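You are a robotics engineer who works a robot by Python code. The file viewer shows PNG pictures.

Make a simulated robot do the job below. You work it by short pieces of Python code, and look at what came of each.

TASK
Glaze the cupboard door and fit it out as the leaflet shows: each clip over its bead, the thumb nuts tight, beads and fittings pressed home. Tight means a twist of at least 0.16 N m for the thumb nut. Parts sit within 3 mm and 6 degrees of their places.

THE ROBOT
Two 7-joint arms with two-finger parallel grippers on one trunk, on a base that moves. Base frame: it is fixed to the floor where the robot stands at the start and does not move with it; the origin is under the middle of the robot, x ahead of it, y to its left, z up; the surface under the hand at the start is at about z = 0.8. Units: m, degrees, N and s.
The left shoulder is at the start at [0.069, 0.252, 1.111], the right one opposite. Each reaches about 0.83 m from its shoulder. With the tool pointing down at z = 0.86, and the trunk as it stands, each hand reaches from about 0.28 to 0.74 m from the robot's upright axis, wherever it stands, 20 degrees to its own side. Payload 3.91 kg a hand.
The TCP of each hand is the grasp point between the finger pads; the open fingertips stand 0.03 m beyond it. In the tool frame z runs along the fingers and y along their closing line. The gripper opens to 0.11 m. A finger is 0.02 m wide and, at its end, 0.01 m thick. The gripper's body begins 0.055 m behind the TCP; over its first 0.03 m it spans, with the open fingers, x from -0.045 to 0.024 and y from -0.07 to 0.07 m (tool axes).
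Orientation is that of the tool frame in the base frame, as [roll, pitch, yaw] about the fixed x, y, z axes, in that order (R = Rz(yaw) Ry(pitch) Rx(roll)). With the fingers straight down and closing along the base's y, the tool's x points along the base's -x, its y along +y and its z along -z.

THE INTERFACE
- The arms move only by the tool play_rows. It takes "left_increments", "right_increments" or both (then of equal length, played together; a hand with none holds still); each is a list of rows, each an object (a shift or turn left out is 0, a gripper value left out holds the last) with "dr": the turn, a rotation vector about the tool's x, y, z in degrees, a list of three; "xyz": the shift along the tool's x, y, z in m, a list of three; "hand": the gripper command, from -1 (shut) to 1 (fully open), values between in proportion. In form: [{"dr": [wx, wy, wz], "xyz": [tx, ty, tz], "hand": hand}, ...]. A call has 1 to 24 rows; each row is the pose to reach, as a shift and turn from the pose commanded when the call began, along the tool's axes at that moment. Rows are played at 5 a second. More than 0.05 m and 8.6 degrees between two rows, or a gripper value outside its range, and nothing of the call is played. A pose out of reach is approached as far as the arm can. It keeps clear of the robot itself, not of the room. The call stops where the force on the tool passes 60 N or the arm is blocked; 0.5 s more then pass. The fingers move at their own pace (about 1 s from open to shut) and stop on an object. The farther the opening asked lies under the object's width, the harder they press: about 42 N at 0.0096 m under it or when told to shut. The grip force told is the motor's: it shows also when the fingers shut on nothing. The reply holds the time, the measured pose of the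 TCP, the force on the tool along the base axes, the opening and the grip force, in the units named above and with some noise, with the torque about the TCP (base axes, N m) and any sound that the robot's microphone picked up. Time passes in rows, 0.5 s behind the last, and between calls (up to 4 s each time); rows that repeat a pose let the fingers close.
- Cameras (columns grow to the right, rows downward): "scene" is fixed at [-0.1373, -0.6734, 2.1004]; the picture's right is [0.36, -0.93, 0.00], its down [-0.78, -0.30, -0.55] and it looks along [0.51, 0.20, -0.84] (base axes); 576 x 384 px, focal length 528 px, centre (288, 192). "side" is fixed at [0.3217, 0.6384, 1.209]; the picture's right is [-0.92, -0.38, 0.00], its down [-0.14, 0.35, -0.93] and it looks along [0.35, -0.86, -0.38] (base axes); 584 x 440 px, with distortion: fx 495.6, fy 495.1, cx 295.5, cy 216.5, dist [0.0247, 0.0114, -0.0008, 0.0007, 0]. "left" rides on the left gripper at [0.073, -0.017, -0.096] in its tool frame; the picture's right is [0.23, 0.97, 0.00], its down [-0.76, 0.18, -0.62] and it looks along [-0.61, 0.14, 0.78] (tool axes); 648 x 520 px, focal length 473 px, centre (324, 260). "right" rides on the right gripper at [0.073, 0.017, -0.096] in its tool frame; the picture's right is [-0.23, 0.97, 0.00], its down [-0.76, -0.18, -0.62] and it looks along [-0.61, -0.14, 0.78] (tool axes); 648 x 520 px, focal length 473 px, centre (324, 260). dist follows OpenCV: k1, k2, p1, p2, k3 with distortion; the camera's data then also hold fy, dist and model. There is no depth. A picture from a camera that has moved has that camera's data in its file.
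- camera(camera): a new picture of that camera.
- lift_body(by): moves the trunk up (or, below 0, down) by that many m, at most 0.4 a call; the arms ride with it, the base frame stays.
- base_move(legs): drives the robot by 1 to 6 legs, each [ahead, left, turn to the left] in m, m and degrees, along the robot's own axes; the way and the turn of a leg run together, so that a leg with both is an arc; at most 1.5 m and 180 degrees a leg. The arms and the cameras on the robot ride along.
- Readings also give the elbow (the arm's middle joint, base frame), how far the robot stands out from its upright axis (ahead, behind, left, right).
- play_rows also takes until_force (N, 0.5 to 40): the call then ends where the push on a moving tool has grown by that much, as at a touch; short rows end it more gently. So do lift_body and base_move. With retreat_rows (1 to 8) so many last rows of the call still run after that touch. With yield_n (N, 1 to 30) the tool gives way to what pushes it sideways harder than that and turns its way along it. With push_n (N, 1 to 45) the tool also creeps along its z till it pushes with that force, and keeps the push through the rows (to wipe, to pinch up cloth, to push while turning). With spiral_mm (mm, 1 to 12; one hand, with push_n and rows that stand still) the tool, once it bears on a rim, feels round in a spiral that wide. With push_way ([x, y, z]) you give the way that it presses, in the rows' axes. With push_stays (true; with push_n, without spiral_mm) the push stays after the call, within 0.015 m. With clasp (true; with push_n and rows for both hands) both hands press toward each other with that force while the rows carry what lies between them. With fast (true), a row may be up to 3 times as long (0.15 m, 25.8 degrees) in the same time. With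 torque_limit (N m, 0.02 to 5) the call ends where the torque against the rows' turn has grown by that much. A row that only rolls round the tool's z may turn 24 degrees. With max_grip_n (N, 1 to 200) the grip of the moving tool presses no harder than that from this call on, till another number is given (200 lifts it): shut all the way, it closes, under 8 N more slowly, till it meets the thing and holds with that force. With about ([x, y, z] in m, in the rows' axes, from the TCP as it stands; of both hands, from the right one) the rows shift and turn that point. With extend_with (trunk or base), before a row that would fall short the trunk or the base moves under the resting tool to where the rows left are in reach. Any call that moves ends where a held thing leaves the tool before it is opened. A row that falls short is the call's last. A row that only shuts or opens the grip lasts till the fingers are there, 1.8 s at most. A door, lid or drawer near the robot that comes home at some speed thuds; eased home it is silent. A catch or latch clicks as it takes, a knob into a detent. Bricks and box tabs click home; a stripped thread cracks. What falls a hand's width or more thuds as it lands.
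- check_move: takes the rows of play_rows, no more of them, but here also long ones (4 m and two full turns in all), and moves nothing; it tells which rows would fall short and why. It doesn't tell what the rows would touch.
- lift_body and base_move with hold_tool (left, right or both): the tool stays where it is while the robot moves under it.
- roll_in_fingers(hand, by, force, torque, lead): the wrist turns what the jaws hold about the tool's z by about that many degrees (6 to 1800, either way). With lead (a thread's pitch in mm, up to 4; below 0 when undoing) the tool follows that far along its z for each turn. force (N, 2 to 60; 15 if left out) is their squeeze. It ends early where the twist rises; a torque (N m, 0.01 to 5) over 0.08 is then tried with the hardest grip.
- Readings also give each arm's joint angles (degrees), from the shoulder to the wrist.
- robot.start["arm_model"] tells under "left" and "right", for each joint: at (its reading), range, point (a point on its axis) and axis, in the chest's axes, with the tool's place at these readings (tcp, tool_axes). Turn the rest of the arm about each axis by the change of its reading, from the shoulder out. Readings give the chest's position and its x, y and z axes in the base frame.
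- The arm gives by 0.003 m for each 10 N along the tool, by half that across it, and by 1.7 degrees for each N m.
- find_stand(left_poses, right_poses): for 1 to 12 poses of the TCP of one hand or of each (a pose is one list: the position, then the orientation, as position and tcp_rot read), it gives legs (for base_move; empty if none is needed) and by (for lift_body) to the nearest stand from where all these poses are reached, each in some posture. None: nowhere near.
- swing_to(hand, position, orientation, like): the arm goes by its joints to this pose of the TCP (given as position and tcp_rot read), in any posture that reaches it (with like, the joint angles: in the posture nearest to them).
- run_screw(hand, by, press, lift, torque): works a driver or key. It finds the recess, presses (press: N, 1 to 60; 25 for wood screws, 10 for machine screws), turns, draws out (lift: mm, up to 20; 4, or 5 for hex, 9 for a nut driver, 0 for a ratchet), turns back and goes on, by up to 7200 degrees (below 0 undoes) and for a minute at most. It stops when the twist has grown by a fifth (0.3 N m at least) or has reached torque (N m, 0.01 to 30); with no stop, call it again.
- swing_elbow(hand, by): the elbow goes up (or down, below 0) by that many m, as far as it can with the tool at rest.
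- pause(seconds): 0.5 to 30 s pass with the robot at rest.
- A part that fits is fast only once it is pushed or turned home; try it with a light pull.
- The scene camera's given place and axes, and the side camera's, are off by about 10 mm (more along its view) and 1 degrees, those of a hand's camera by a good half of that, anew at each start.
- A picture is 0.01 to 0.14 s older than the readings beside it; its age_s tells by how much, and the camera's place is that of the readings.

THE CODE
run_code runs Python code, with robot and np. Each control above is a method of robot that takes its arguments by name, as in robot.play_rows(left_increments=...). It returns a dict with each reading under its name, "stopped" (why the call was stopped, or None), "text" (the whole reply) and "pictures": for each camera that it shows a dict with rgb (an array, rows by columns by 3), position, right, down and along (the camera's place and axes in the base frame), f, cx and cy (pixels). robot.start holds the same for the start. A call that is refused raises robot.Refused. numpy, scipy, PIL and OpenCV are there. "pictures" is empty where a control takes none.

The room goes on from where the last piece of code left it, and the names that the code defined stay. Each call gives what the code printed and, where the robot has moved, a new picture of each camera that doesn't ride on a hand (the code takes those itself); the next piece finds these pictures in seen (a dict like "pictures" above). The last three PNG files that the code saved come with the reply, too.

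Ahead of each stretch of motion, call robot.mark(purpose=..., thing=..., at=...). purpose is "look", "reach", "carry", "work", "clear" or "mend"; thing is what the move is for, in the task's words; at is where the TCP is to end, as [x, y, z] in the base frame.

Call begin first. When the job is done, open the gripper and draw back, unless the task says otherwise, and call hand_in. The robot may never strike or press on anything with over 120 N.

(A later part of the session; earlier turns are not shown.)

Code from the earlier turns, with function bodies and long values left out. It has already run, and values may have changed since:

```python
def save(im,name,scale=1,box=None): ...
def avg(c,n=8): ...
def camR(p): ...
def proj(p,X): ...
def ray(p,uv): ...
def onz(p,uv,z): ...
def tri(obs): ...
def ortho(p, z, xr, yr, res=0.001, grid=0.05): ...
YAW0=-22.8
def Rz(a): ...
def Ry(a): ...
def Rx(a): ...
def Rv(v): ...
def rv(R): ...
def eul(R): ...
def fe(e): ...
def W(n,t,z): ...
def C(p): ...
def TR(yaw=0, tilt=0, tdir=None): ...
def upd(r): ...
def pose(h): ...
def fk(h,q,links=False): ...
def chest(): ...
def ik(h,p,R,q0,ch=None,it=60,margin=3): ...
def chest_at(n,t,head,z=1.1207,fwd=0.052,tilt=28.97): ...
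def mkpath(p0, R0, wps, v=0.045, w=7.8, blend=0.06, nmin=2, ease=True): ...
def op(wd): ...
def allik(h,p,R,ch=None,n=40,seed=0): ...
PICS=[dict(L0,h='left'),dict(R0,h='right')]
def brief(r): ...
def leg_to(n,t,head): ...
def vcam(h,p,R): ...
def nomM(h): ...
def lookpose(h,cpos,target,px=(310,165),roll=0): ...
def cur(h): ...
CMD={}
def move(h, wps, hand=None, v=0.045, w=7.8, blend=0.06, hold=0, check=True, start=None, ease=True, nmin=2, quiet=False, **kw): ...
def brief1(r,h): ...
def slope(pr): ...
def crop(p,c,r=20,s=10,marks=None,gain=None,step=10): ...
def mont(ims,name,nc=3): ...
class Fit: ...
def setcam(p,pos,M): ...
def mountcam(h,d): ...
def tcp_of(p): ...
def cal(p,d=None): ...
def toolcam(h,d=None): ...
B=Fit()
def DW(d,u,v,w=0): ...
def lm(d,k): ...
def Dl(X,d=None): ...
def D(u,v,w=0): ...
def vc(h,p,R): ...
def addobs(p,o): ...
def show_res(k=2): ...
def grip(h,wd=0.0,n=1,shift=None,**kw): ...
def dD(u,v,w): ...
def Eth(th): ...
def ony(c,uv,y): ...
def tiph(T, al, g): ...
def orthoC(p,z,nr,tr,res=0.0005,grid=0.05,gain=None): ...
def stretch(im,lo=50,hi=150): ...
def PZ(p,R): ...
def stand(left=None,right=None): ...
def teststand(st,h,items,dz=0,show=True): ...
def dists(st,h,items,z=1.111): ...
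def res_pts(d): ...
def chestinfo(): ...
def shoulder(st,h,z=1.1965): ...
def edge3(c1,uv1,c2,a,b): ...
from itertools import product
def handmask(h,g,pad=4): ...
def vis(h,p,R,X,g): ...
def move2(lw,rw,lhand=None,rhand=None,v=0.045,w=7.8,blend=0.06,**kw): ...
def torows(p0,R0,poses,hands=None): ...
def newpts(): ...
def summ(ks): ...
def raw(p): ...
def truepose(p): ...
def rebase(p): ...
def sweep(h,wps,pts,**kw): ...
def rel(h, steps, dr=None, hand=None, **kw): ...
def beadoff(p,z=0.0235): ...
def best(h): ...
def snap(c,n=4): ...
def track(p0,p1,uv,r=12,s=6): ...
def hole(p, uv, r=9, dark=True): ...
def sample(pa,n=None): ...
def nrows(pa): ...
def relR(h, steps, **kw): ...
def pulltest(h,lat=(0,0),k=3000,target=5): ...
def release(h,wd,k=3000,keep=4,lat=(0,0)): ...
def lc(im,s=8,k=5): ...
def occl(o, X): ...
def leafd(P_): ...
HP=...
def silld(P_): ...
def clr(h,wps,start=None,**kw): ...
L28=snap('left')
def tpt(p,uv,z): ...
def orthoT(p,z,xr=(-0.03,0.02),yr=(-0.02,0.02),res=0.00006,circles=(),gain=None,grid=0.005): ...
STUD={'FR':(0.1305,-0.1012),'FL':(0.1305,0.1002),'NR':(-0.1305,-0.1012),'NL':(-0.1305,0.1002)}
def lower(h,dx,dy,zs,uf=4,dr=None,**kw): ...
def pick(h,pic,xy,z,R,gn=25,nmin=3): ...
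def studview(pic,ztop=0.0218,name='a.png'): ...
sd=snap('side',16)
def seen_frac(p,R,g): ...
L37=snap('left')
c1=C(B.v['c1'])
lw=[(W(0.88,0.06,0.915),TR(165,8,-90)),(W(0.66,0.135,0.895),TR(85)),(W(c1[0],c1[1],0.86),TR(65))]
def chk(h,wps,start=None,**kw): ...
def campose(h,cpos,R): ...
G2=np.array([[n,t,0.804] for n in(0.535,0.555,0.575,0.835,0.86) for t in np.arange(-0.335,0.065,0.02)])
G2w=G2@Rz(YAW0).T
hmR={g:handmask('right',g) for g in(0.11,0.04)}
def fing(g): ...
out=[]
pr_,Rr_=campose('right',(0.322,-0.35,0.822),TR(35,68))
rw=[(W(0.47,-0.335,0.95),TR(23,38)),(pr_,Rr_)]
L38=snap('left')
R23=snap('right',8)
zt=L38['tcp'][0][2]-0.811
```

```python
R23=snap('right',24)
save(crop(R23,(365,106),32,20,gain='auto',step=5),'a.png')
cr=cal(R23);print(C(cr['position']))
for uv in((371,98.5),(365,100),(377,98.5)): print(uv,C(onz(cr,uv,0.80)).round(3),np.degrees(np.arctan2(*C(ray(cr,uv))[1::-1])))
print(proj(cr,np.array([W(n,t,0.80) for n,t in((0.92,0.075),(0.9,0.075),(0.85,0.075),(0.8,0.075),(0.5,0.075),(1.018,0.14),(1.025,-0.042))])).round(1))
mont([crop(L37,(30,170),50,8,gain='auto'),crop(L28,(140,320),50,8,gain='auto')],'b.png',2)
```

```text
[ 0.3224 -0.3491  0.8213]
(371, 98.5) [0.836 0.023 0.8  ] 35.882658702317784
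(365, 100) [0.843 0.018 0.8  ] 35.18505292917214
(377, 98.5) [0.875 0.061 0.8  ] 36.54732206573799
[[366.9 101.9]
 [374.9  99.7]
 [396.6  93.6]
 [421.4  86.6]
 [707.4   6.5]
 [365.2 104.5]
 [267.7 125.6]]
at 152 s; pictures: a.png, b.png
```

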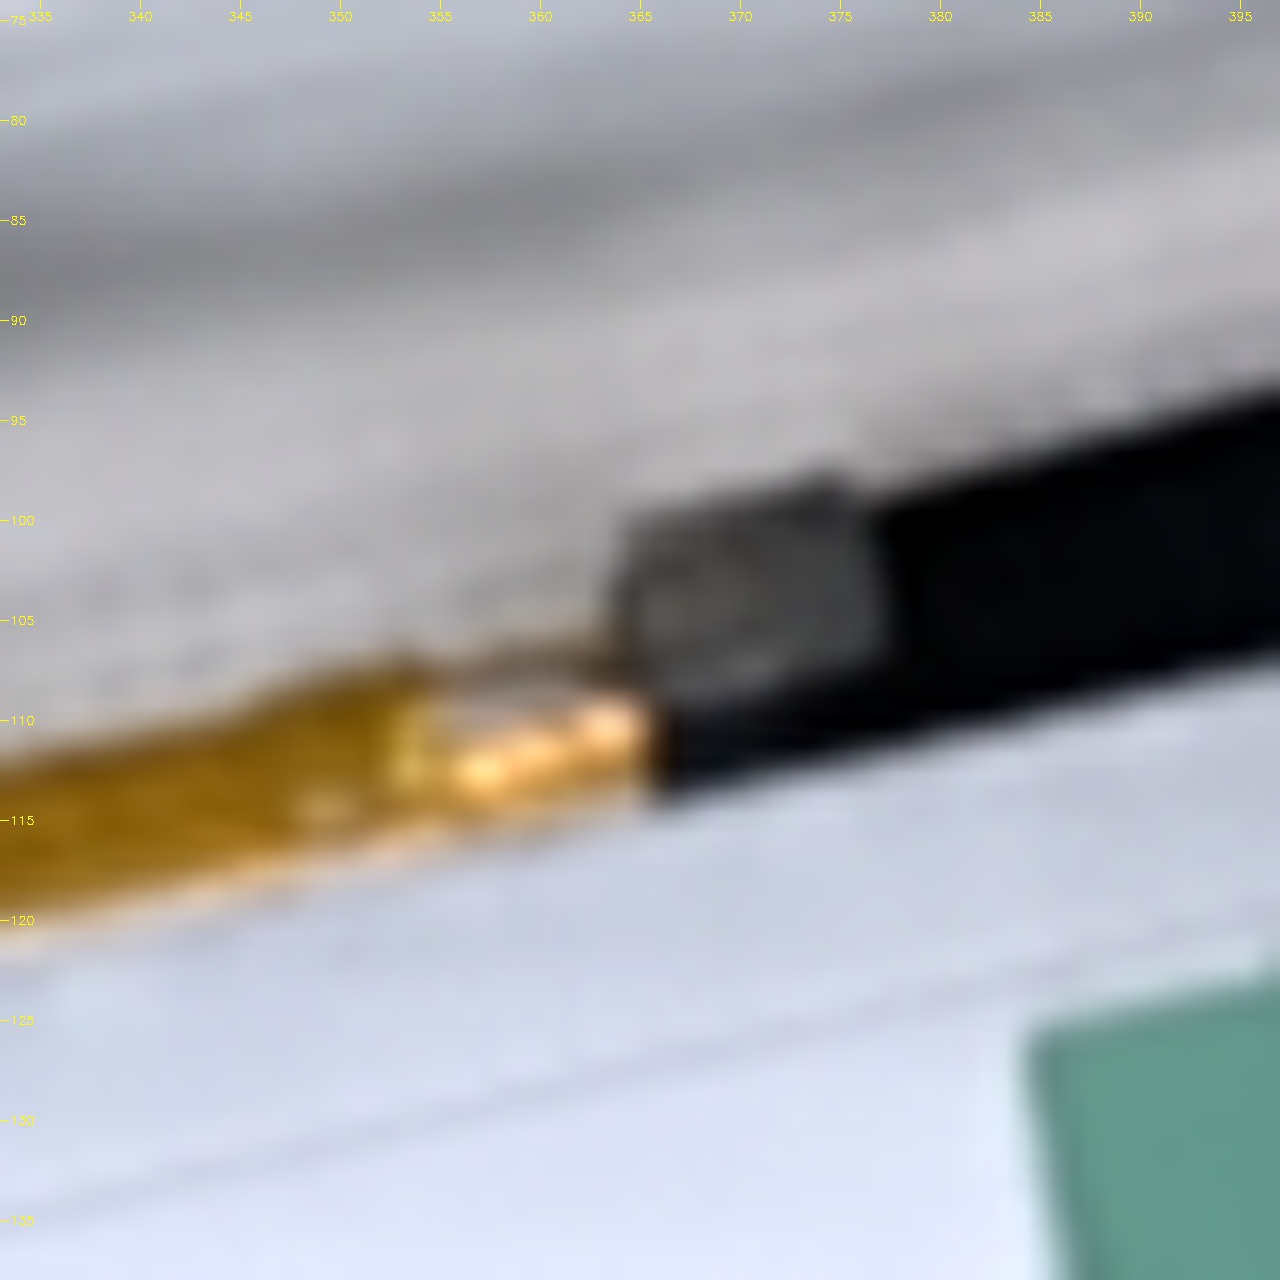

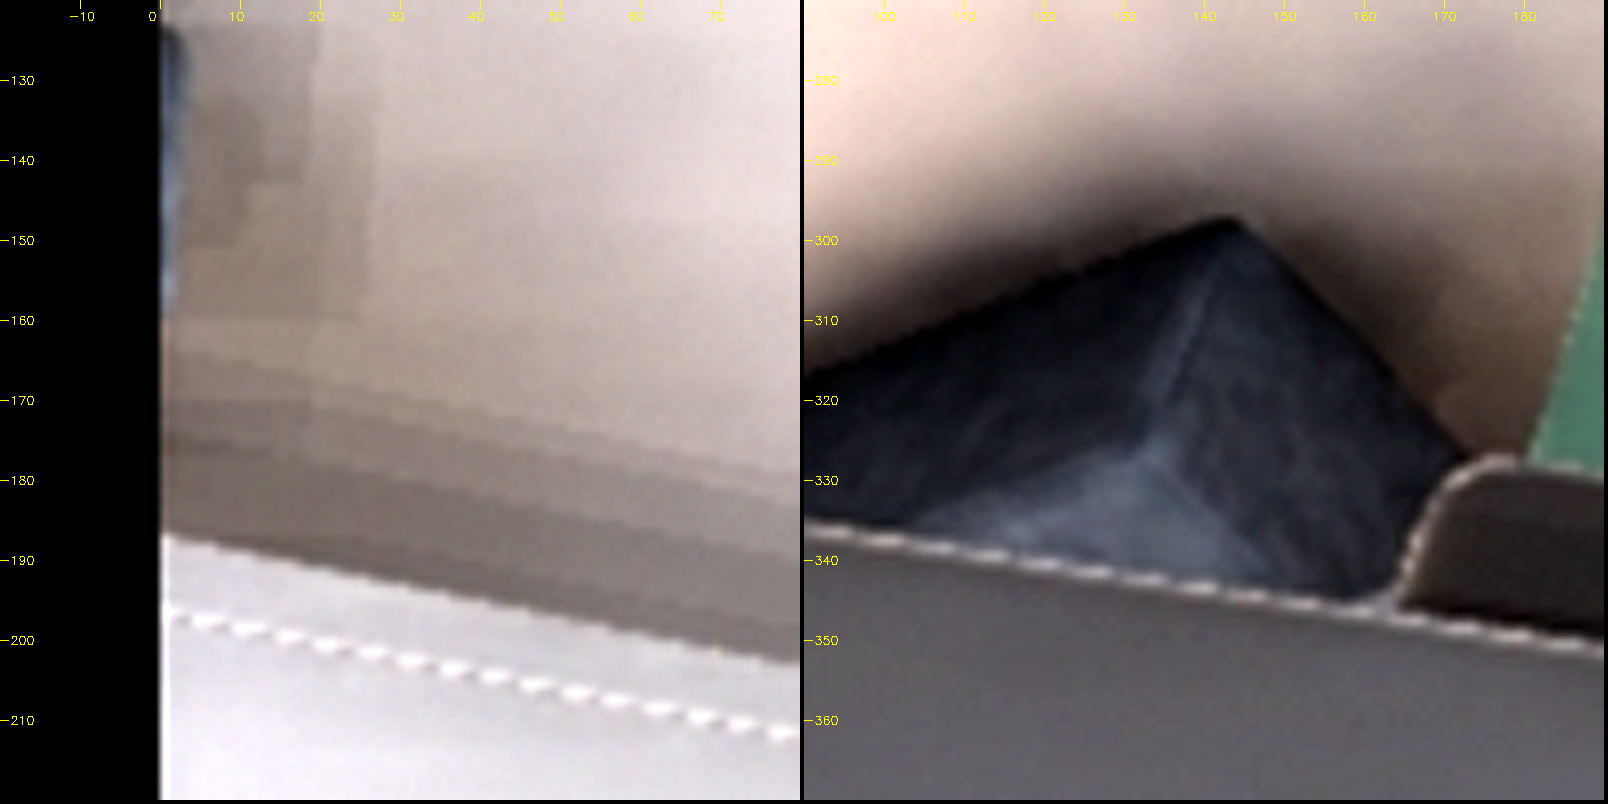

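```python
CMD['left']=best('left');CMD['right']=best('right')
robot.mark(purpose='reach',thing='clip',at=[float(x) for x in W(c1[0],c1[1],0.833)])
r=pick('left',L38,(0.0015,-0.0003),0.833,TR(65))
assert 0.012<r['left_opening']<0.016
zg=best('left')[0][2];print('grip z',zg)
lw=[(W(0.605,0.168,0.885),TR(62)),(W(0.635,0.06,0.90),TR(30)),(D(*STUD['NL'],0.061),TR(0))]
pr2,Rr2=campose('right',(0.33,-0.46,0.822),TR(42,68));rw=[(pr2,Rr2)]
sweep('left',lw,[(0,0,0.033),(-0.025,0,0.024)]);chk('left',lw);chk('right',rw)
print((( pr2+np.vstack([HP['right'],fing(0.04)])@Rr2.T)@Rz(YAW0))[:,0].max())
```

```text
t 153.0 stopped: None | left C [0.5895 0.1693 0.8325] rot [179.9, -0.4, -138.0] F(C) [0.2 0.4 0.1] T(C) [ 0.04  0.01 -0.02] open 0.0261 0.1 q [51.4, 102.4, -83.6, 137.8, -125.7, 49.0, -27.9] chest [0.1554, -0.1429, 1.2058]
  > left joints allow a turn about the tool's z of: [150.0, -200.0]
t 154.0 stopped: None | left C [0.5895 0.1693 0.8325] rot [179.9, -0.4, -138.0] F(C) [-0.3 -0.4  0. ] T(C) [ 0.02 -0.01  0.01] open 0.0142 23.4 q [51.4, 102.4, -83.6, 137.8, -125.7, 49.0, -27.9] chest [0.1554, -0.143, 1.2058]
  > left joints allow a turn about the tool's z of: [150.0, -200.0]
grip z 0.8321793239348492
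0.45 [[0.597, 0.169, 0.823], [0.608, 0.191, 0.832]]
1.12 [[0.608, 0.152, 0.849], [0.622, 0.173, 0.858]]
1.36 [[0.616, 0.129, 0.857], [0.632, 0.148, 0.866]]
1.58 [[0.623, 0.105, 0.861], [0.641, 0.122, 0.87]]
1.8 [[0.628, 0.081, 0.864], [0.648, 0.096, 0.873]]
2.03 [[0.627, 0.058, 0.866], [0.648, 0.07, 0.875]]
2.26 [[0.618, 0.034, 0.867], [0.641, 0.043, 0.876]]
2.5 [[0.603, 0.011, 0.866], [0.627, 0.017, 0.875]]
2.73 [[0.588, -0.013, 0.866], [0.613, -0.009, 0.875]]
2.89 [[0.578, -0.029, 0.866], [0.603, -0.028, 0.875]]
2.98 [[0.572, -0.037, 0.866], [0.597, -0.037, 0.875]]
3.0 [[0.571, -0.04, 0.866], [0.596, -0.04, 0.875]]
left 12 rows: every row is in reach
right 5 rows: every row is in reach
0.465609496514238
at 154 s; pictures: scene, side
```

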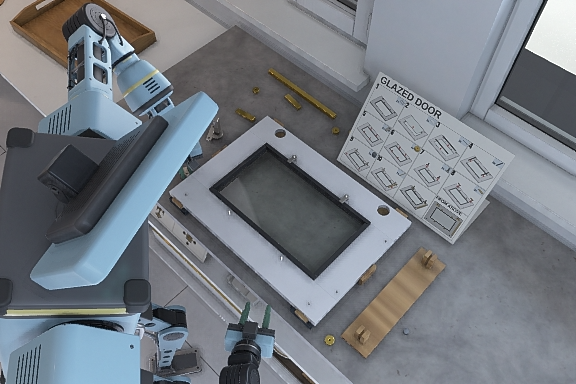

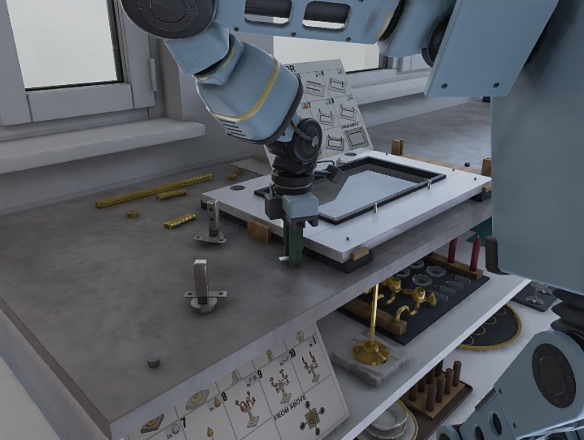

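```python
lw=[(W(0.603,0.169,0.892),TR(62)),(W(0.635,0.06,0.906),TR(30)),(D(*STUD['NL'],0.061),TR(0))]
pr2,Rr2=campose('right',(0.33,-0.445,0.822),TR(41,68));rw=[(pr2,Rr2)]
robot.mark(purpose='carry',thing='clip',at=[float(x) for x in D(*STUD['NL'],0.033)])
r=move2(lw,rw)
L39=snap('left');studview(L39,0.0213);R24=snap('right',24)
uvp=proj(cal(R24),W(0.837,0.023,0.805));print(uvp)
save(crop(R24,uvp,40,16,gain='auto',step=5,marks=uvp),'b.png');save(np.clip(R24['rgb']*1.4,0,255).astype(np.uint8),'c.png',2.5,box=(0,0,648,300))
```

```text
t 156.8 stopped: None
  left C [ 0.5703 -0.0414  0.8986] rot [-180.0, -0.2, 157.1] F [-0.6, -0.7, -0.9] T [-0.02, 0.0, 0.02] open 0.0142 23.1 q [64.7, 62.5, -65.4, 139.8, -115.1, 93.9, -70.6]
  right C [ 0.4187 -0.3891  0.8451] rot [-179.8, 68.2, -161.7] F [0.2, -0.6, -1.0] T [0.01, 0.02, -0.01] open 0.0406 0.1 q [90.6, 53.2, -119.5, 108.6, -152.3, -16.9, -153.0]
  > left joints allow a turn about the tool's z of: [100.0, -250.0]
  > right joints allow a turn about the tool's z of: [350.0, -30.0]
tcp [-0.1311  0.099   0.0609] cmd [-0.1305  0.1002  0.061 ]
[378.2768 100.6933]
at 157 s; pictures: scene, side, a.png, b.png, c.png
```

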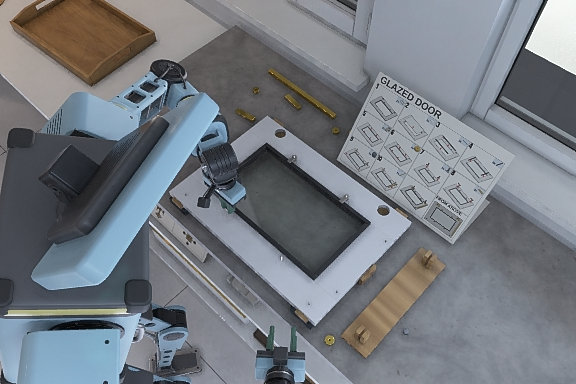

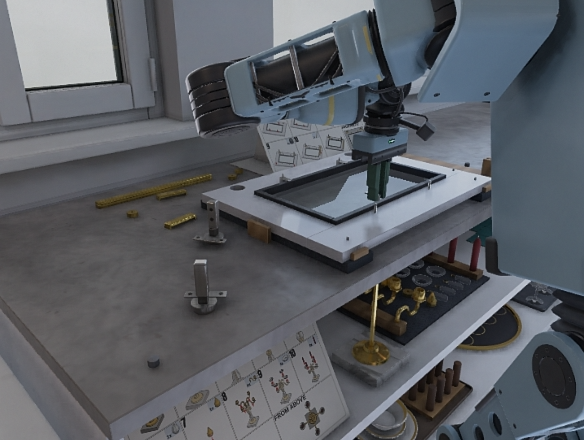

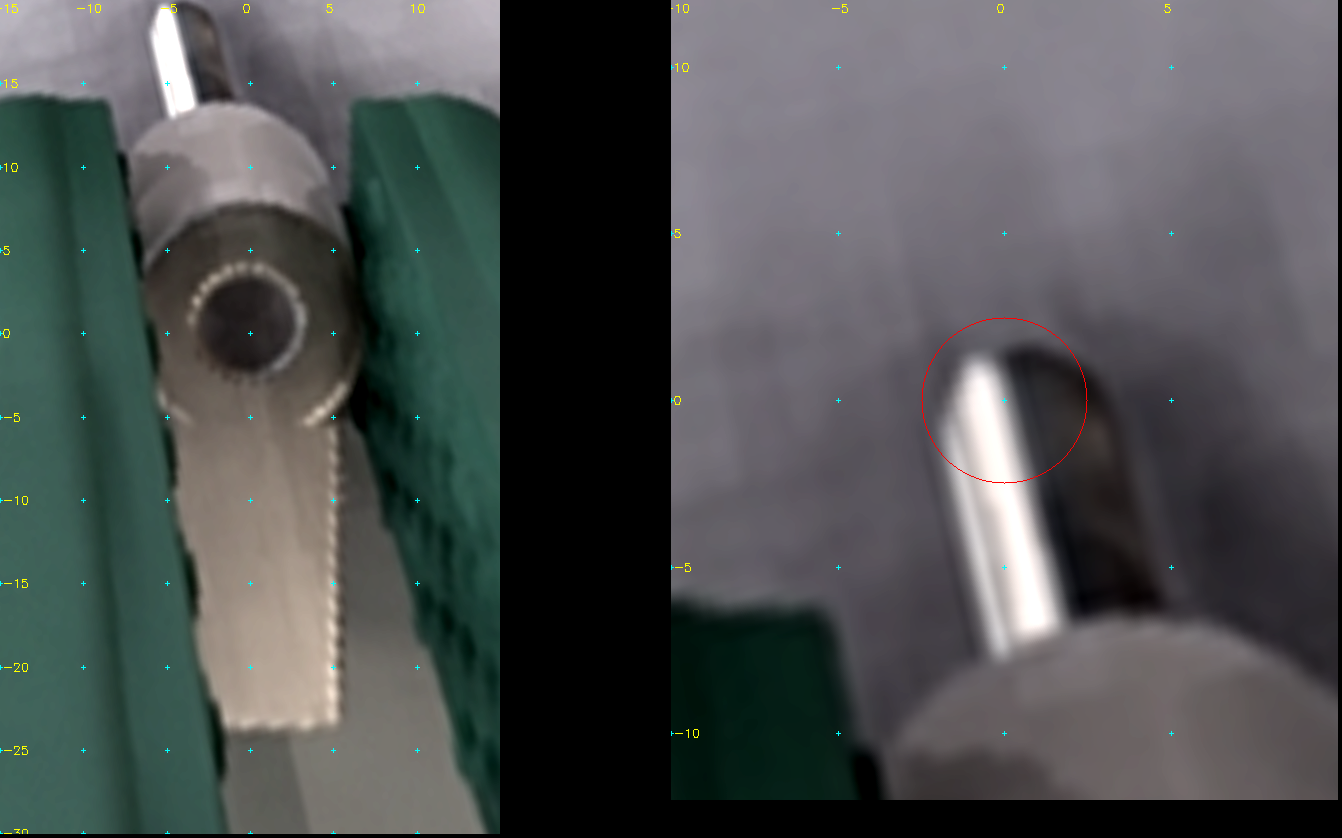

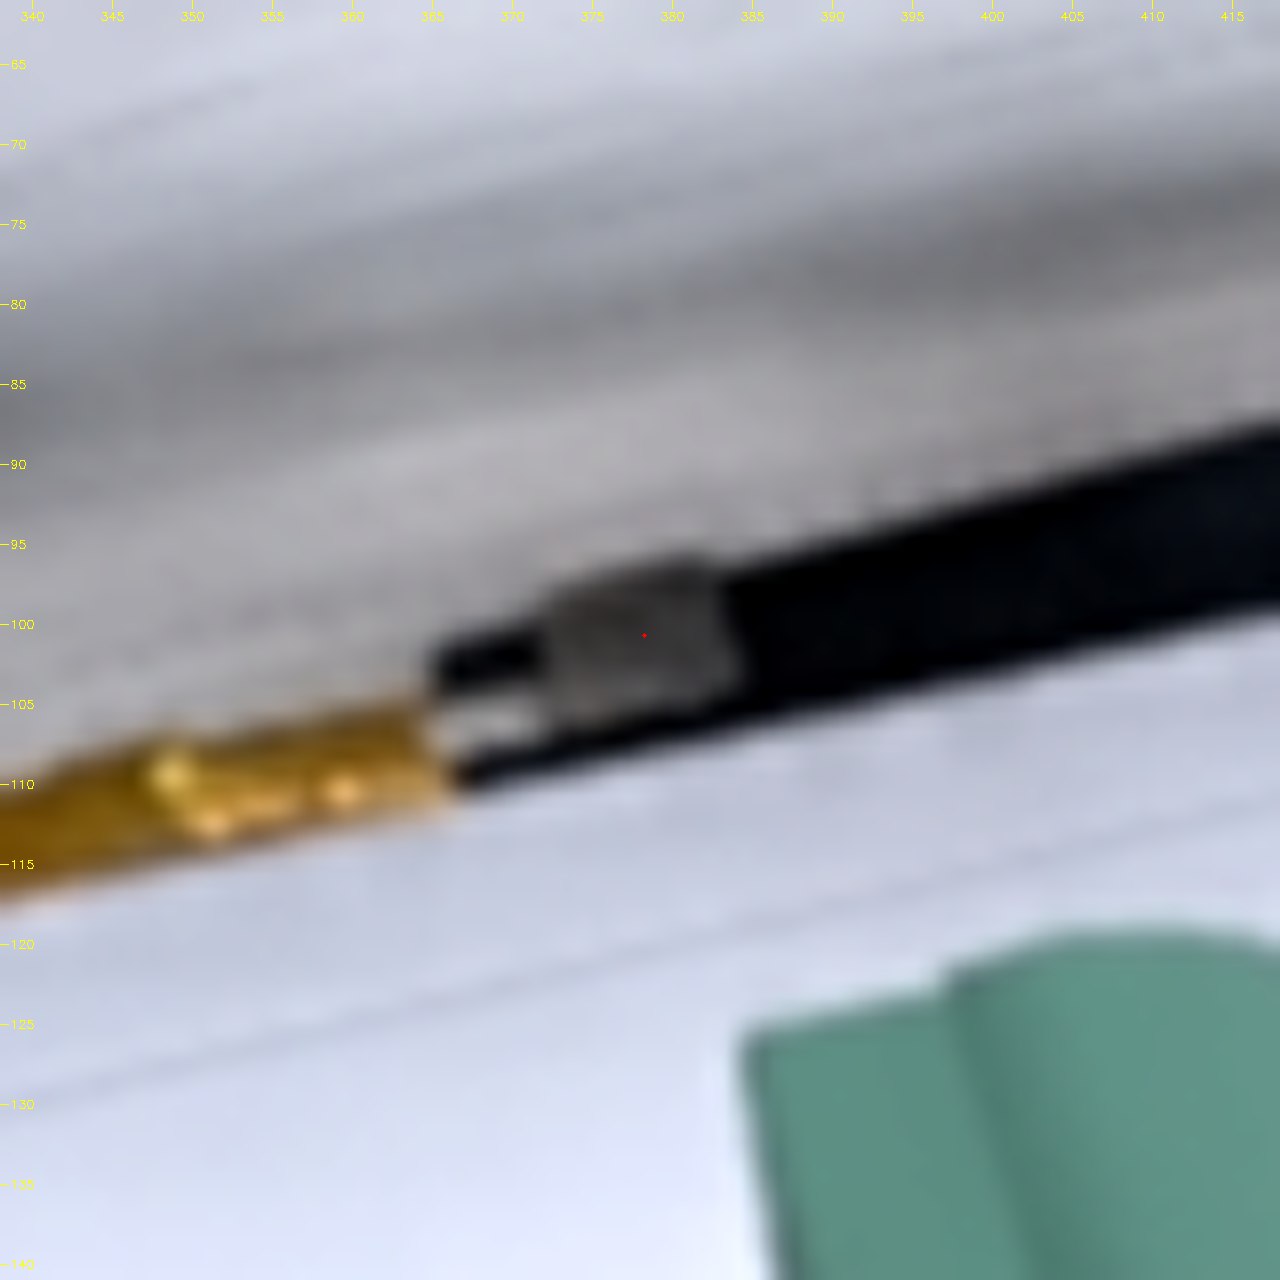

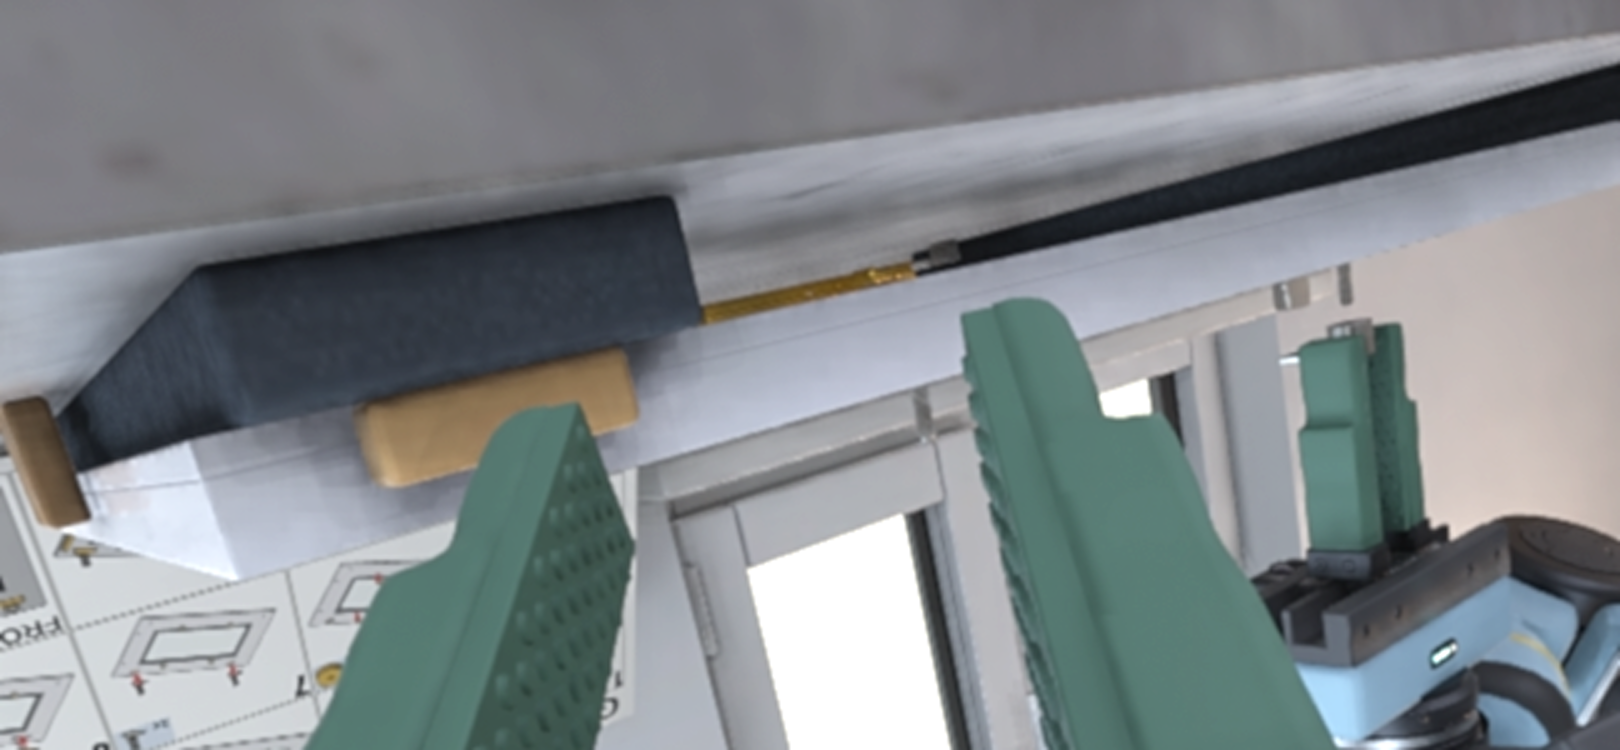

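```python
r=lower('left',-0.0014,0.001,[0.001,0.003,0.005,0.008,0.012,0.017,0.022,0.026,0.029,0.031],uf=5)
L40=snap('left');studview(L40,0.0213)
```

```text
t 159.4 stopped: stopped in row 10 (left hand): the force on the tool changed by as much as was asked; the commanded pose now lies on the row's line, as far along as the tool got | left C [ 0.571  -0.0406  0.8714] rot [-180.0, -0.2, 157.2] F(C) [0.2 0.4 0.6] T(C) [0. 0. 0.] open 0.0142 23.0 q [61.7, 62.2, -67.4, 137.5, -119.6, 91.0, -71.8] chest [0.1552, -0.1458, 1.2059]
  > left joints allow a turn about the tool's z of: [100.0, -260.0]
  > stopped in row 10 (left hand): the force on the tool changed by as much as was asked; the commanded pose now lies on the row's line, as far along as the tool got
   door-local [-0.1298  0.0996  0.0339]
tcp [-0.1298  0.0996  0.0339] cmd [-0.1298  0.0996  0.0339]
at 159 s; pictures: scene, side, a.png
```

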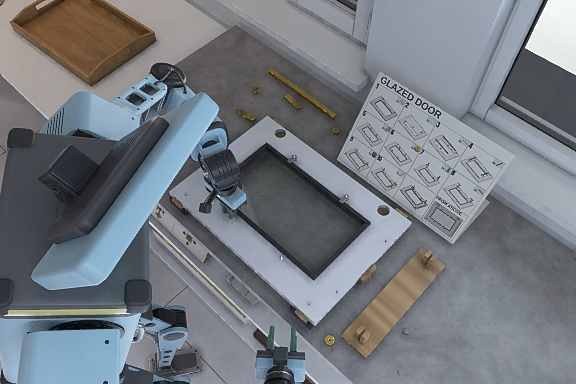

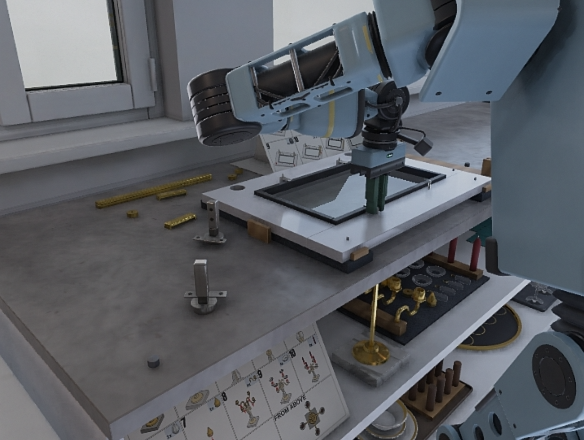

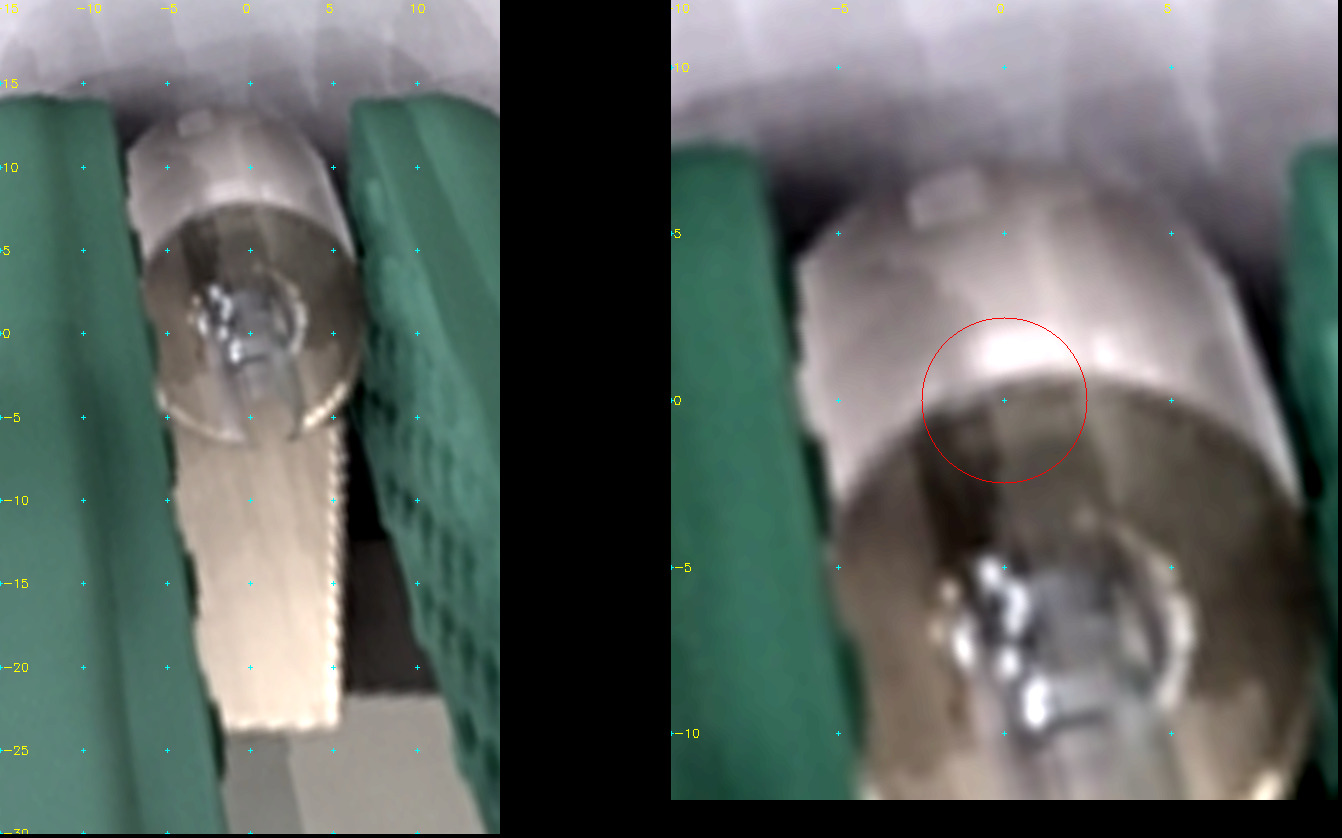

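```python
cr1,cr2=cal(R23),cal(R24)
X,e=tri([(cr1,(370.7,103.5)),(cr2,(378.0,101.2))]);print('clip',C(X),e)
print('batten far corner',C(onz(cal(L28),(143.5,297),0.80)))
X,e=tri([(cr1,(366,111)),(cr2,(365,104))]);print('batten far corner tri',C(X),e)
mont([crop(R24,(270,105),45,8,gain='auto'),crop(R24,(80,150),70,5,gain='auto')],'a.png',2)
mont([crop(R23,(290,122),30,12,gain='auto',step=5),crop(PICS[4],(630,148),30,12,gain='auto',step=5),crop(sd,(105,202),20,18,gain='auto',step=5),crop(sd,(203,178),20,18,gain='auto',step=5)],'b.png',2)
sc=snap('scene',12)
mont([orthoC(cal(sc),0.812,(0.9,1.15),(-0.12,0.34),0.0004,gain=0.7),orthoC(cal(sd),0.812,(0.9,1.15),(-0.12,0.34),0.0004,gain=0.6)],'c.png',1)
```

```text
clip [0.832  0.0177 0.8059] [array([-0. , -0.1]), array([0. , 0.1])]
batten far corner [0.9113 0.0661 0.8   ]
batten far corner tri [0.9102 0.0629 0.8078] [array([-1. , -3.2]), array([0.9, 3. ])]
at 159 s; pictures: a.png, b.png, c.png
```

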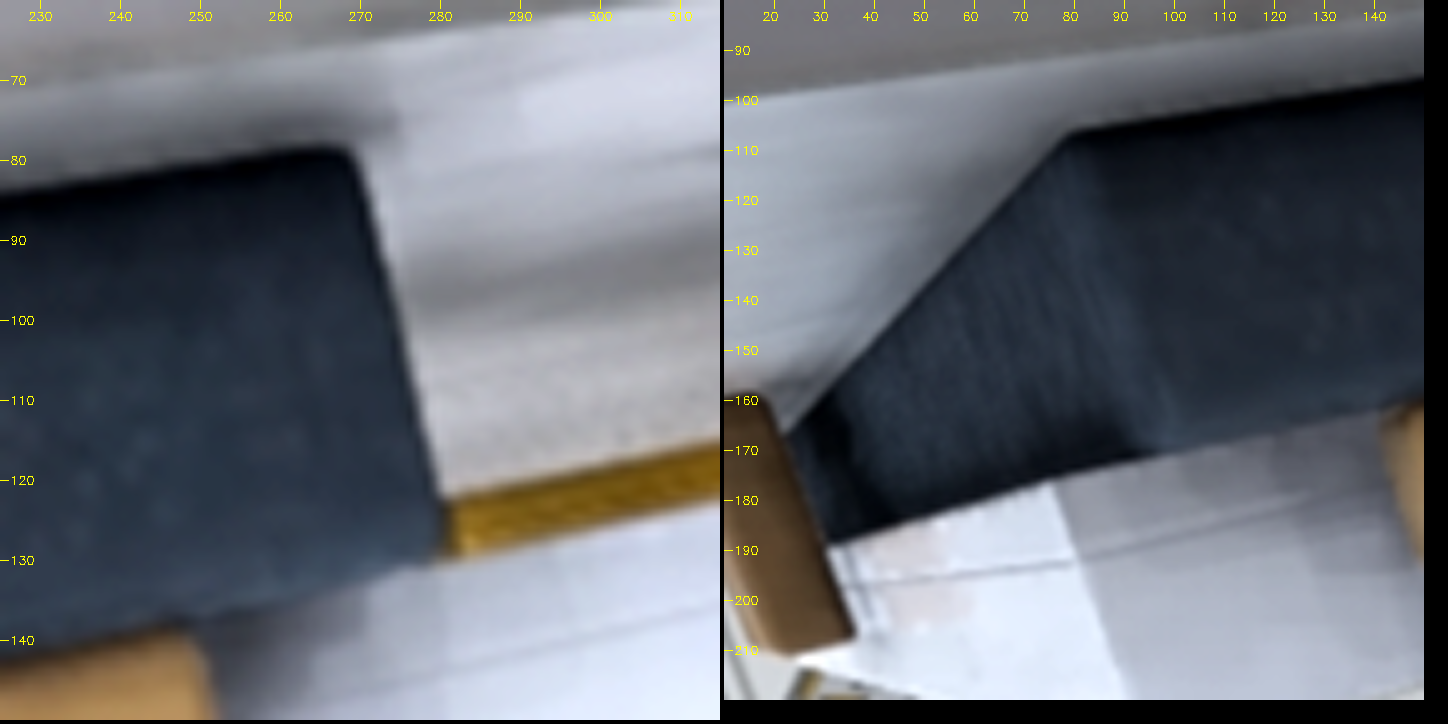

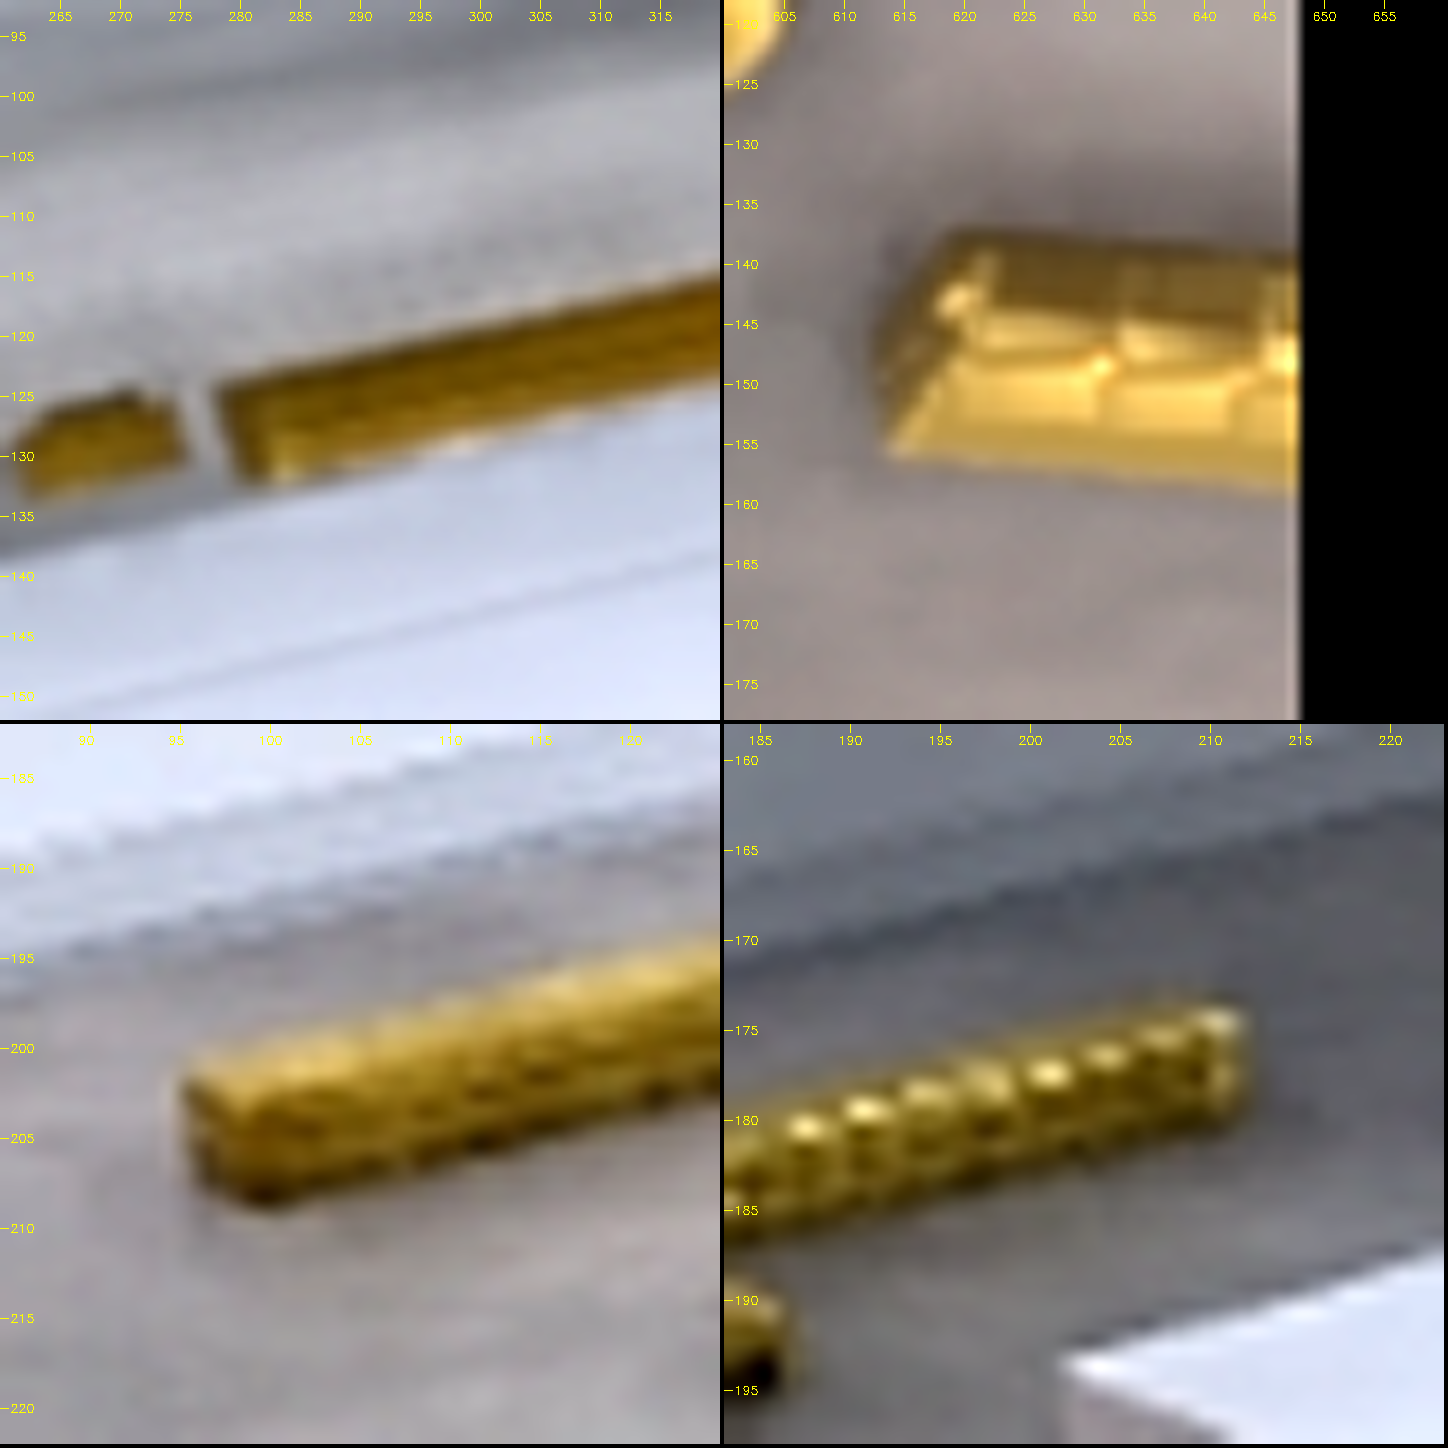

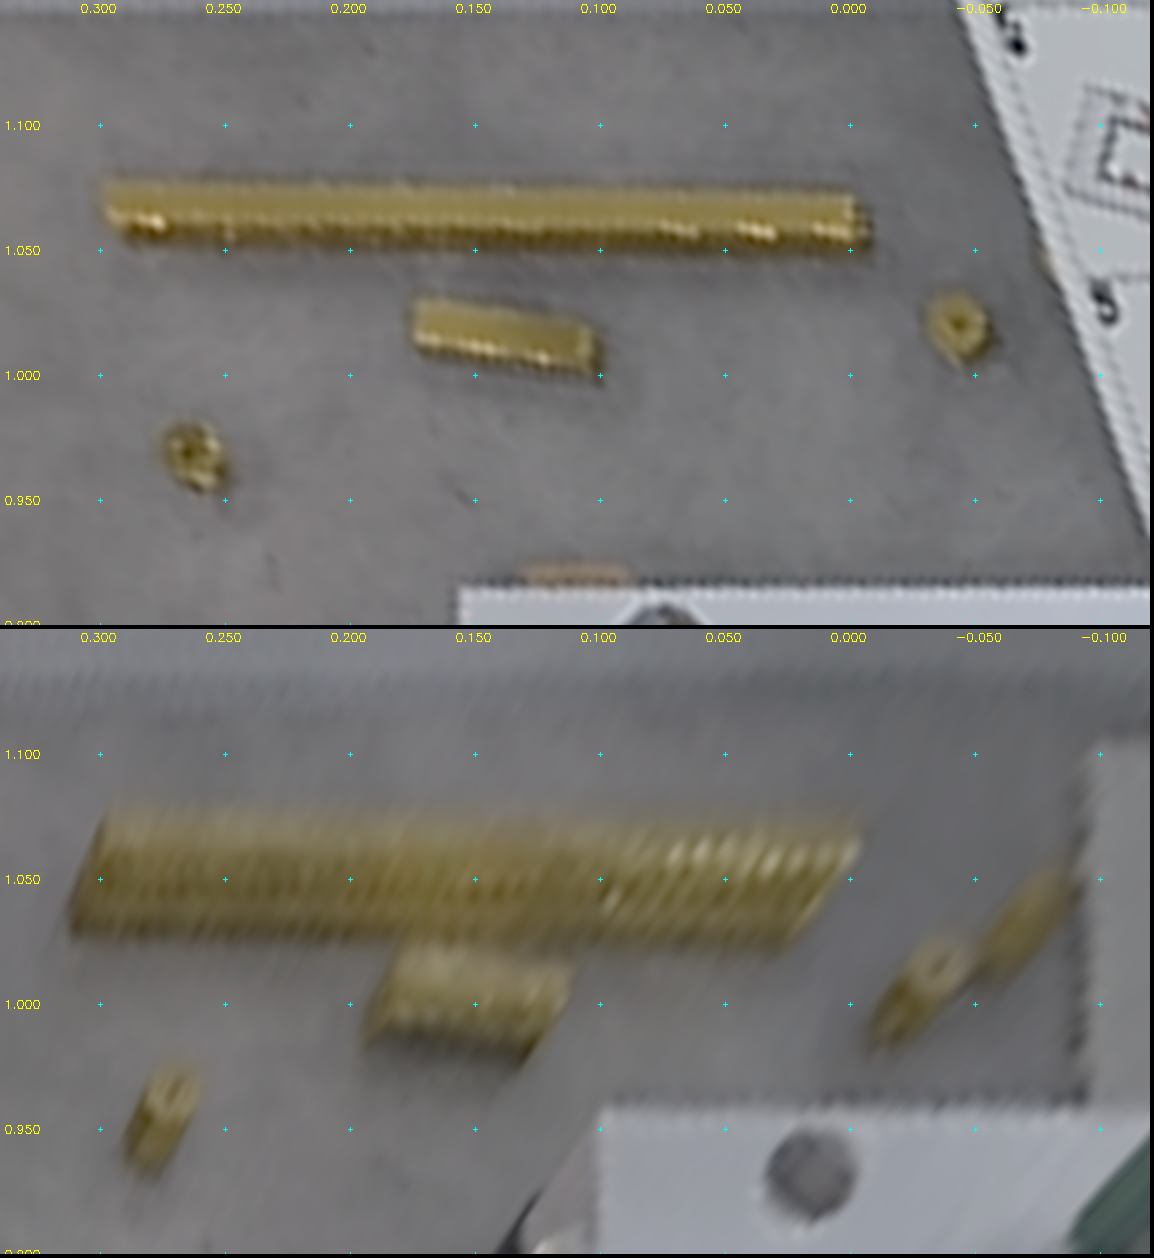

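```python
def onn(p,uv,n):
    d=C(ray(p,uv));o=C(p['position']);return o+d*(n-o[0])/d[0]
print('batten',onn(cr2,(269.5,78),0.489),onn(cr2,(280.5,130.3),0.489),'door bottom',onn(cr2,(300,125.5),0.503),'door top',onn(cr2,(330,169),0.503))
print('bar R23',onn(cr1,(300,119.4),1.057),onn(cr1,(302,127.8),1.057))
b=C(onz(cal(sd),(100,209),0.8));print('bar side',b,onn(cal(sd),(99.5,203),b[0]))
b=C(onz(cal(PICS[4]),(635,138),0.8));print('bar pic4',b,onn(cal(PICS[4]),(634,148.5),b[0]),[C(onz(cal(PICS[4]),uv,0.812)) for uv in((634,148.5),(632,157.5))])
save(np.clip(PICS[58]['rgb'][0:330,0:120]*1.3,0,255).astype(np.uint8),'a.png',3)
save(crop(PICS[4],(320,90),70,9,gain='auto'),'b.png')
```

```text
batten [ 0.489  -0.3484  0.8008] [ 0.489  -0.349   0.8197] door bottom [ 0.503  -0.3307  0.8194] door top [ 0.503  -0.3203  0.8403]
bar R23 [1.057  0.032  0.8003] [1.057  0.0322 0.8142]
bar side [1.0565 0.2987 0.8   ] [1.0565 0.2978 0.8138]
bar pic4 [1.0542 0.0136 0.8   ] [1.0542 0.0116 0.8145] [array([1.0571, 0.013 , 0.812 ]), array([1.0722, 0.0176, 0.812 ])]
at 159 s; pictures: a.png, b.png
```

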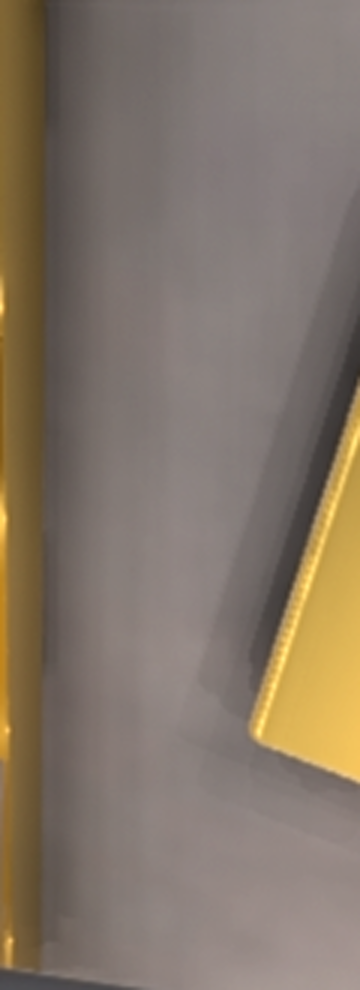

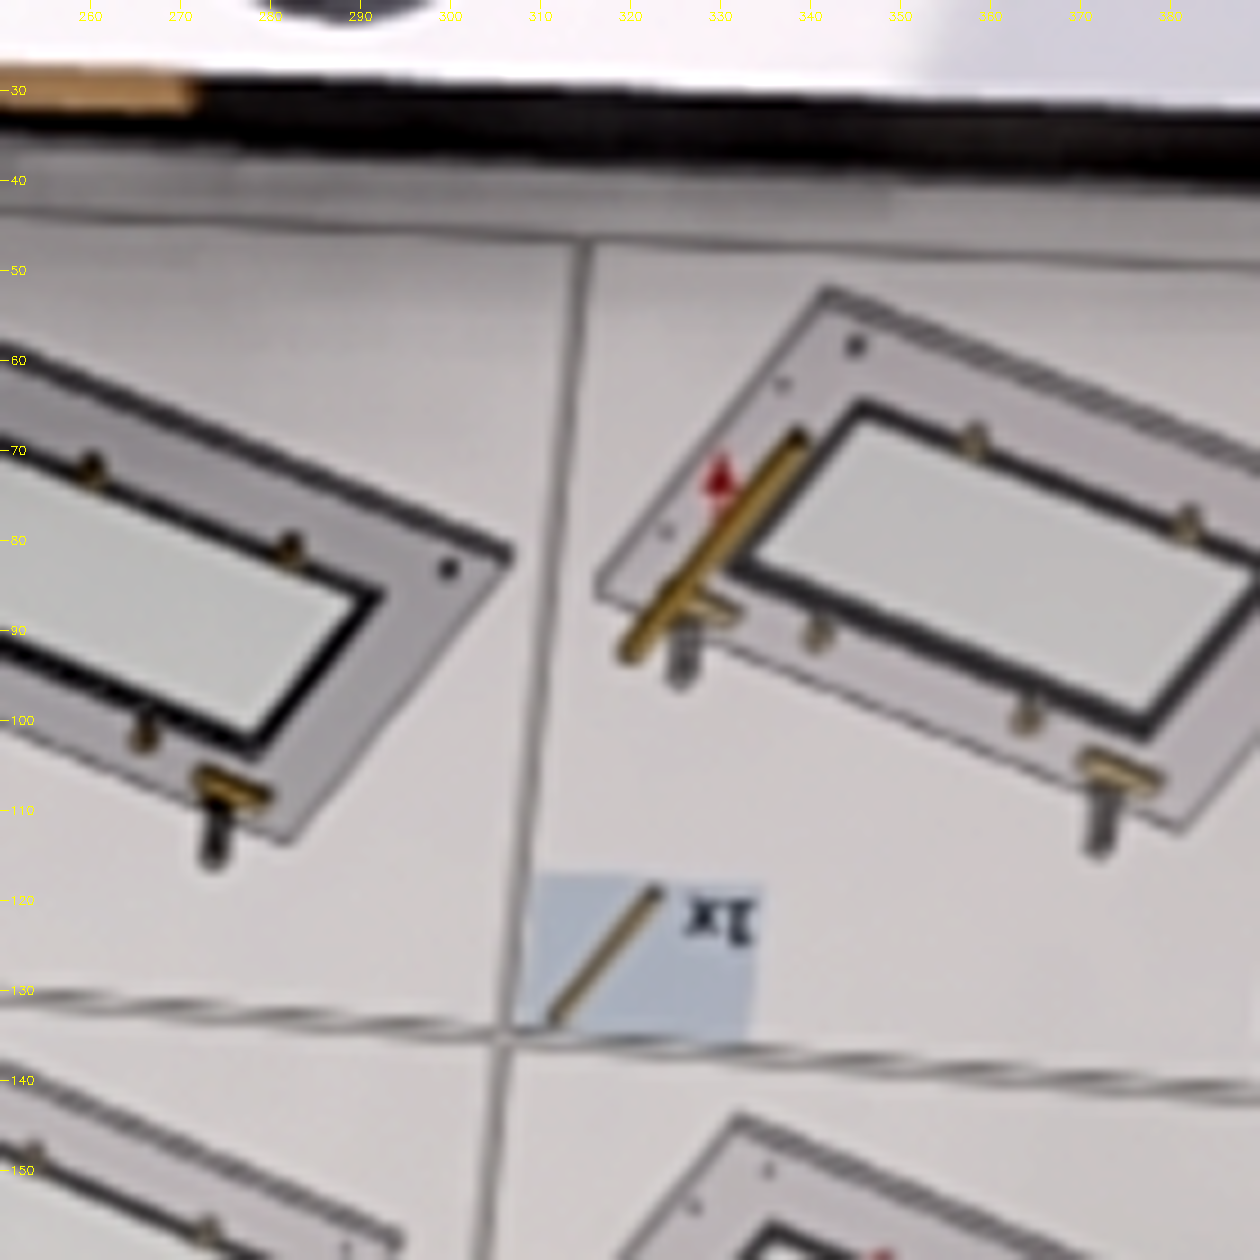

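```python
pL,RL=PICS[66]['tcp'];c67=cal(PICS[67])
def ontool(c,uv,pL,RL,ax,val):
    o=RL.T@(np.asarray(c['position'])-pL);d=RL.T@ray(c,uv);return o+d*(val-o[ax])/d[ax]
for uv in((342,240),(511,232),(343,260),(521,251),(347,337),(533,280)): print(uv,ontool(c67,uv,pL,RL,0,0.024).round(4))
print('cover',[C(onz(cal(PICS[58]),uv,0.808)).round(4) for uv in((147,64),(207,92),(135,262),(85,246))])
mont([crop(sd,(195,130),22,16,gain='auto',step=5),crop(sc,(358,82),22,16,gain='auto',step=5)],'a.png',2)
save(crop(PICS[58],(150,160),115,5,step=20),'b.png')
```

```text
(342, 240) [ 0.024  -0.0546 -0.0582]
(511, 232) [ 0.024   0.0535 -0.059 ]
(343, 260) [ 0.024  -0.0548 -0.078 ]
(521, 251) [ 0.024   0.0537 -0.078 ]
(347, 337) [ 0.024  -0.0552 -0.139 ]
(533, 280) [ 0.024   0.0522 -0.1036]
cover [array([1.021 , 0.1061, 0.808 ]), array([1.0045, 0.1076, 0.808 ]), array([1.0148, 0.1762, 0.808 ]), array([1.0318, 0.1753, 0.808 ])]
at 159 s; pictures: a.png, b.png
```

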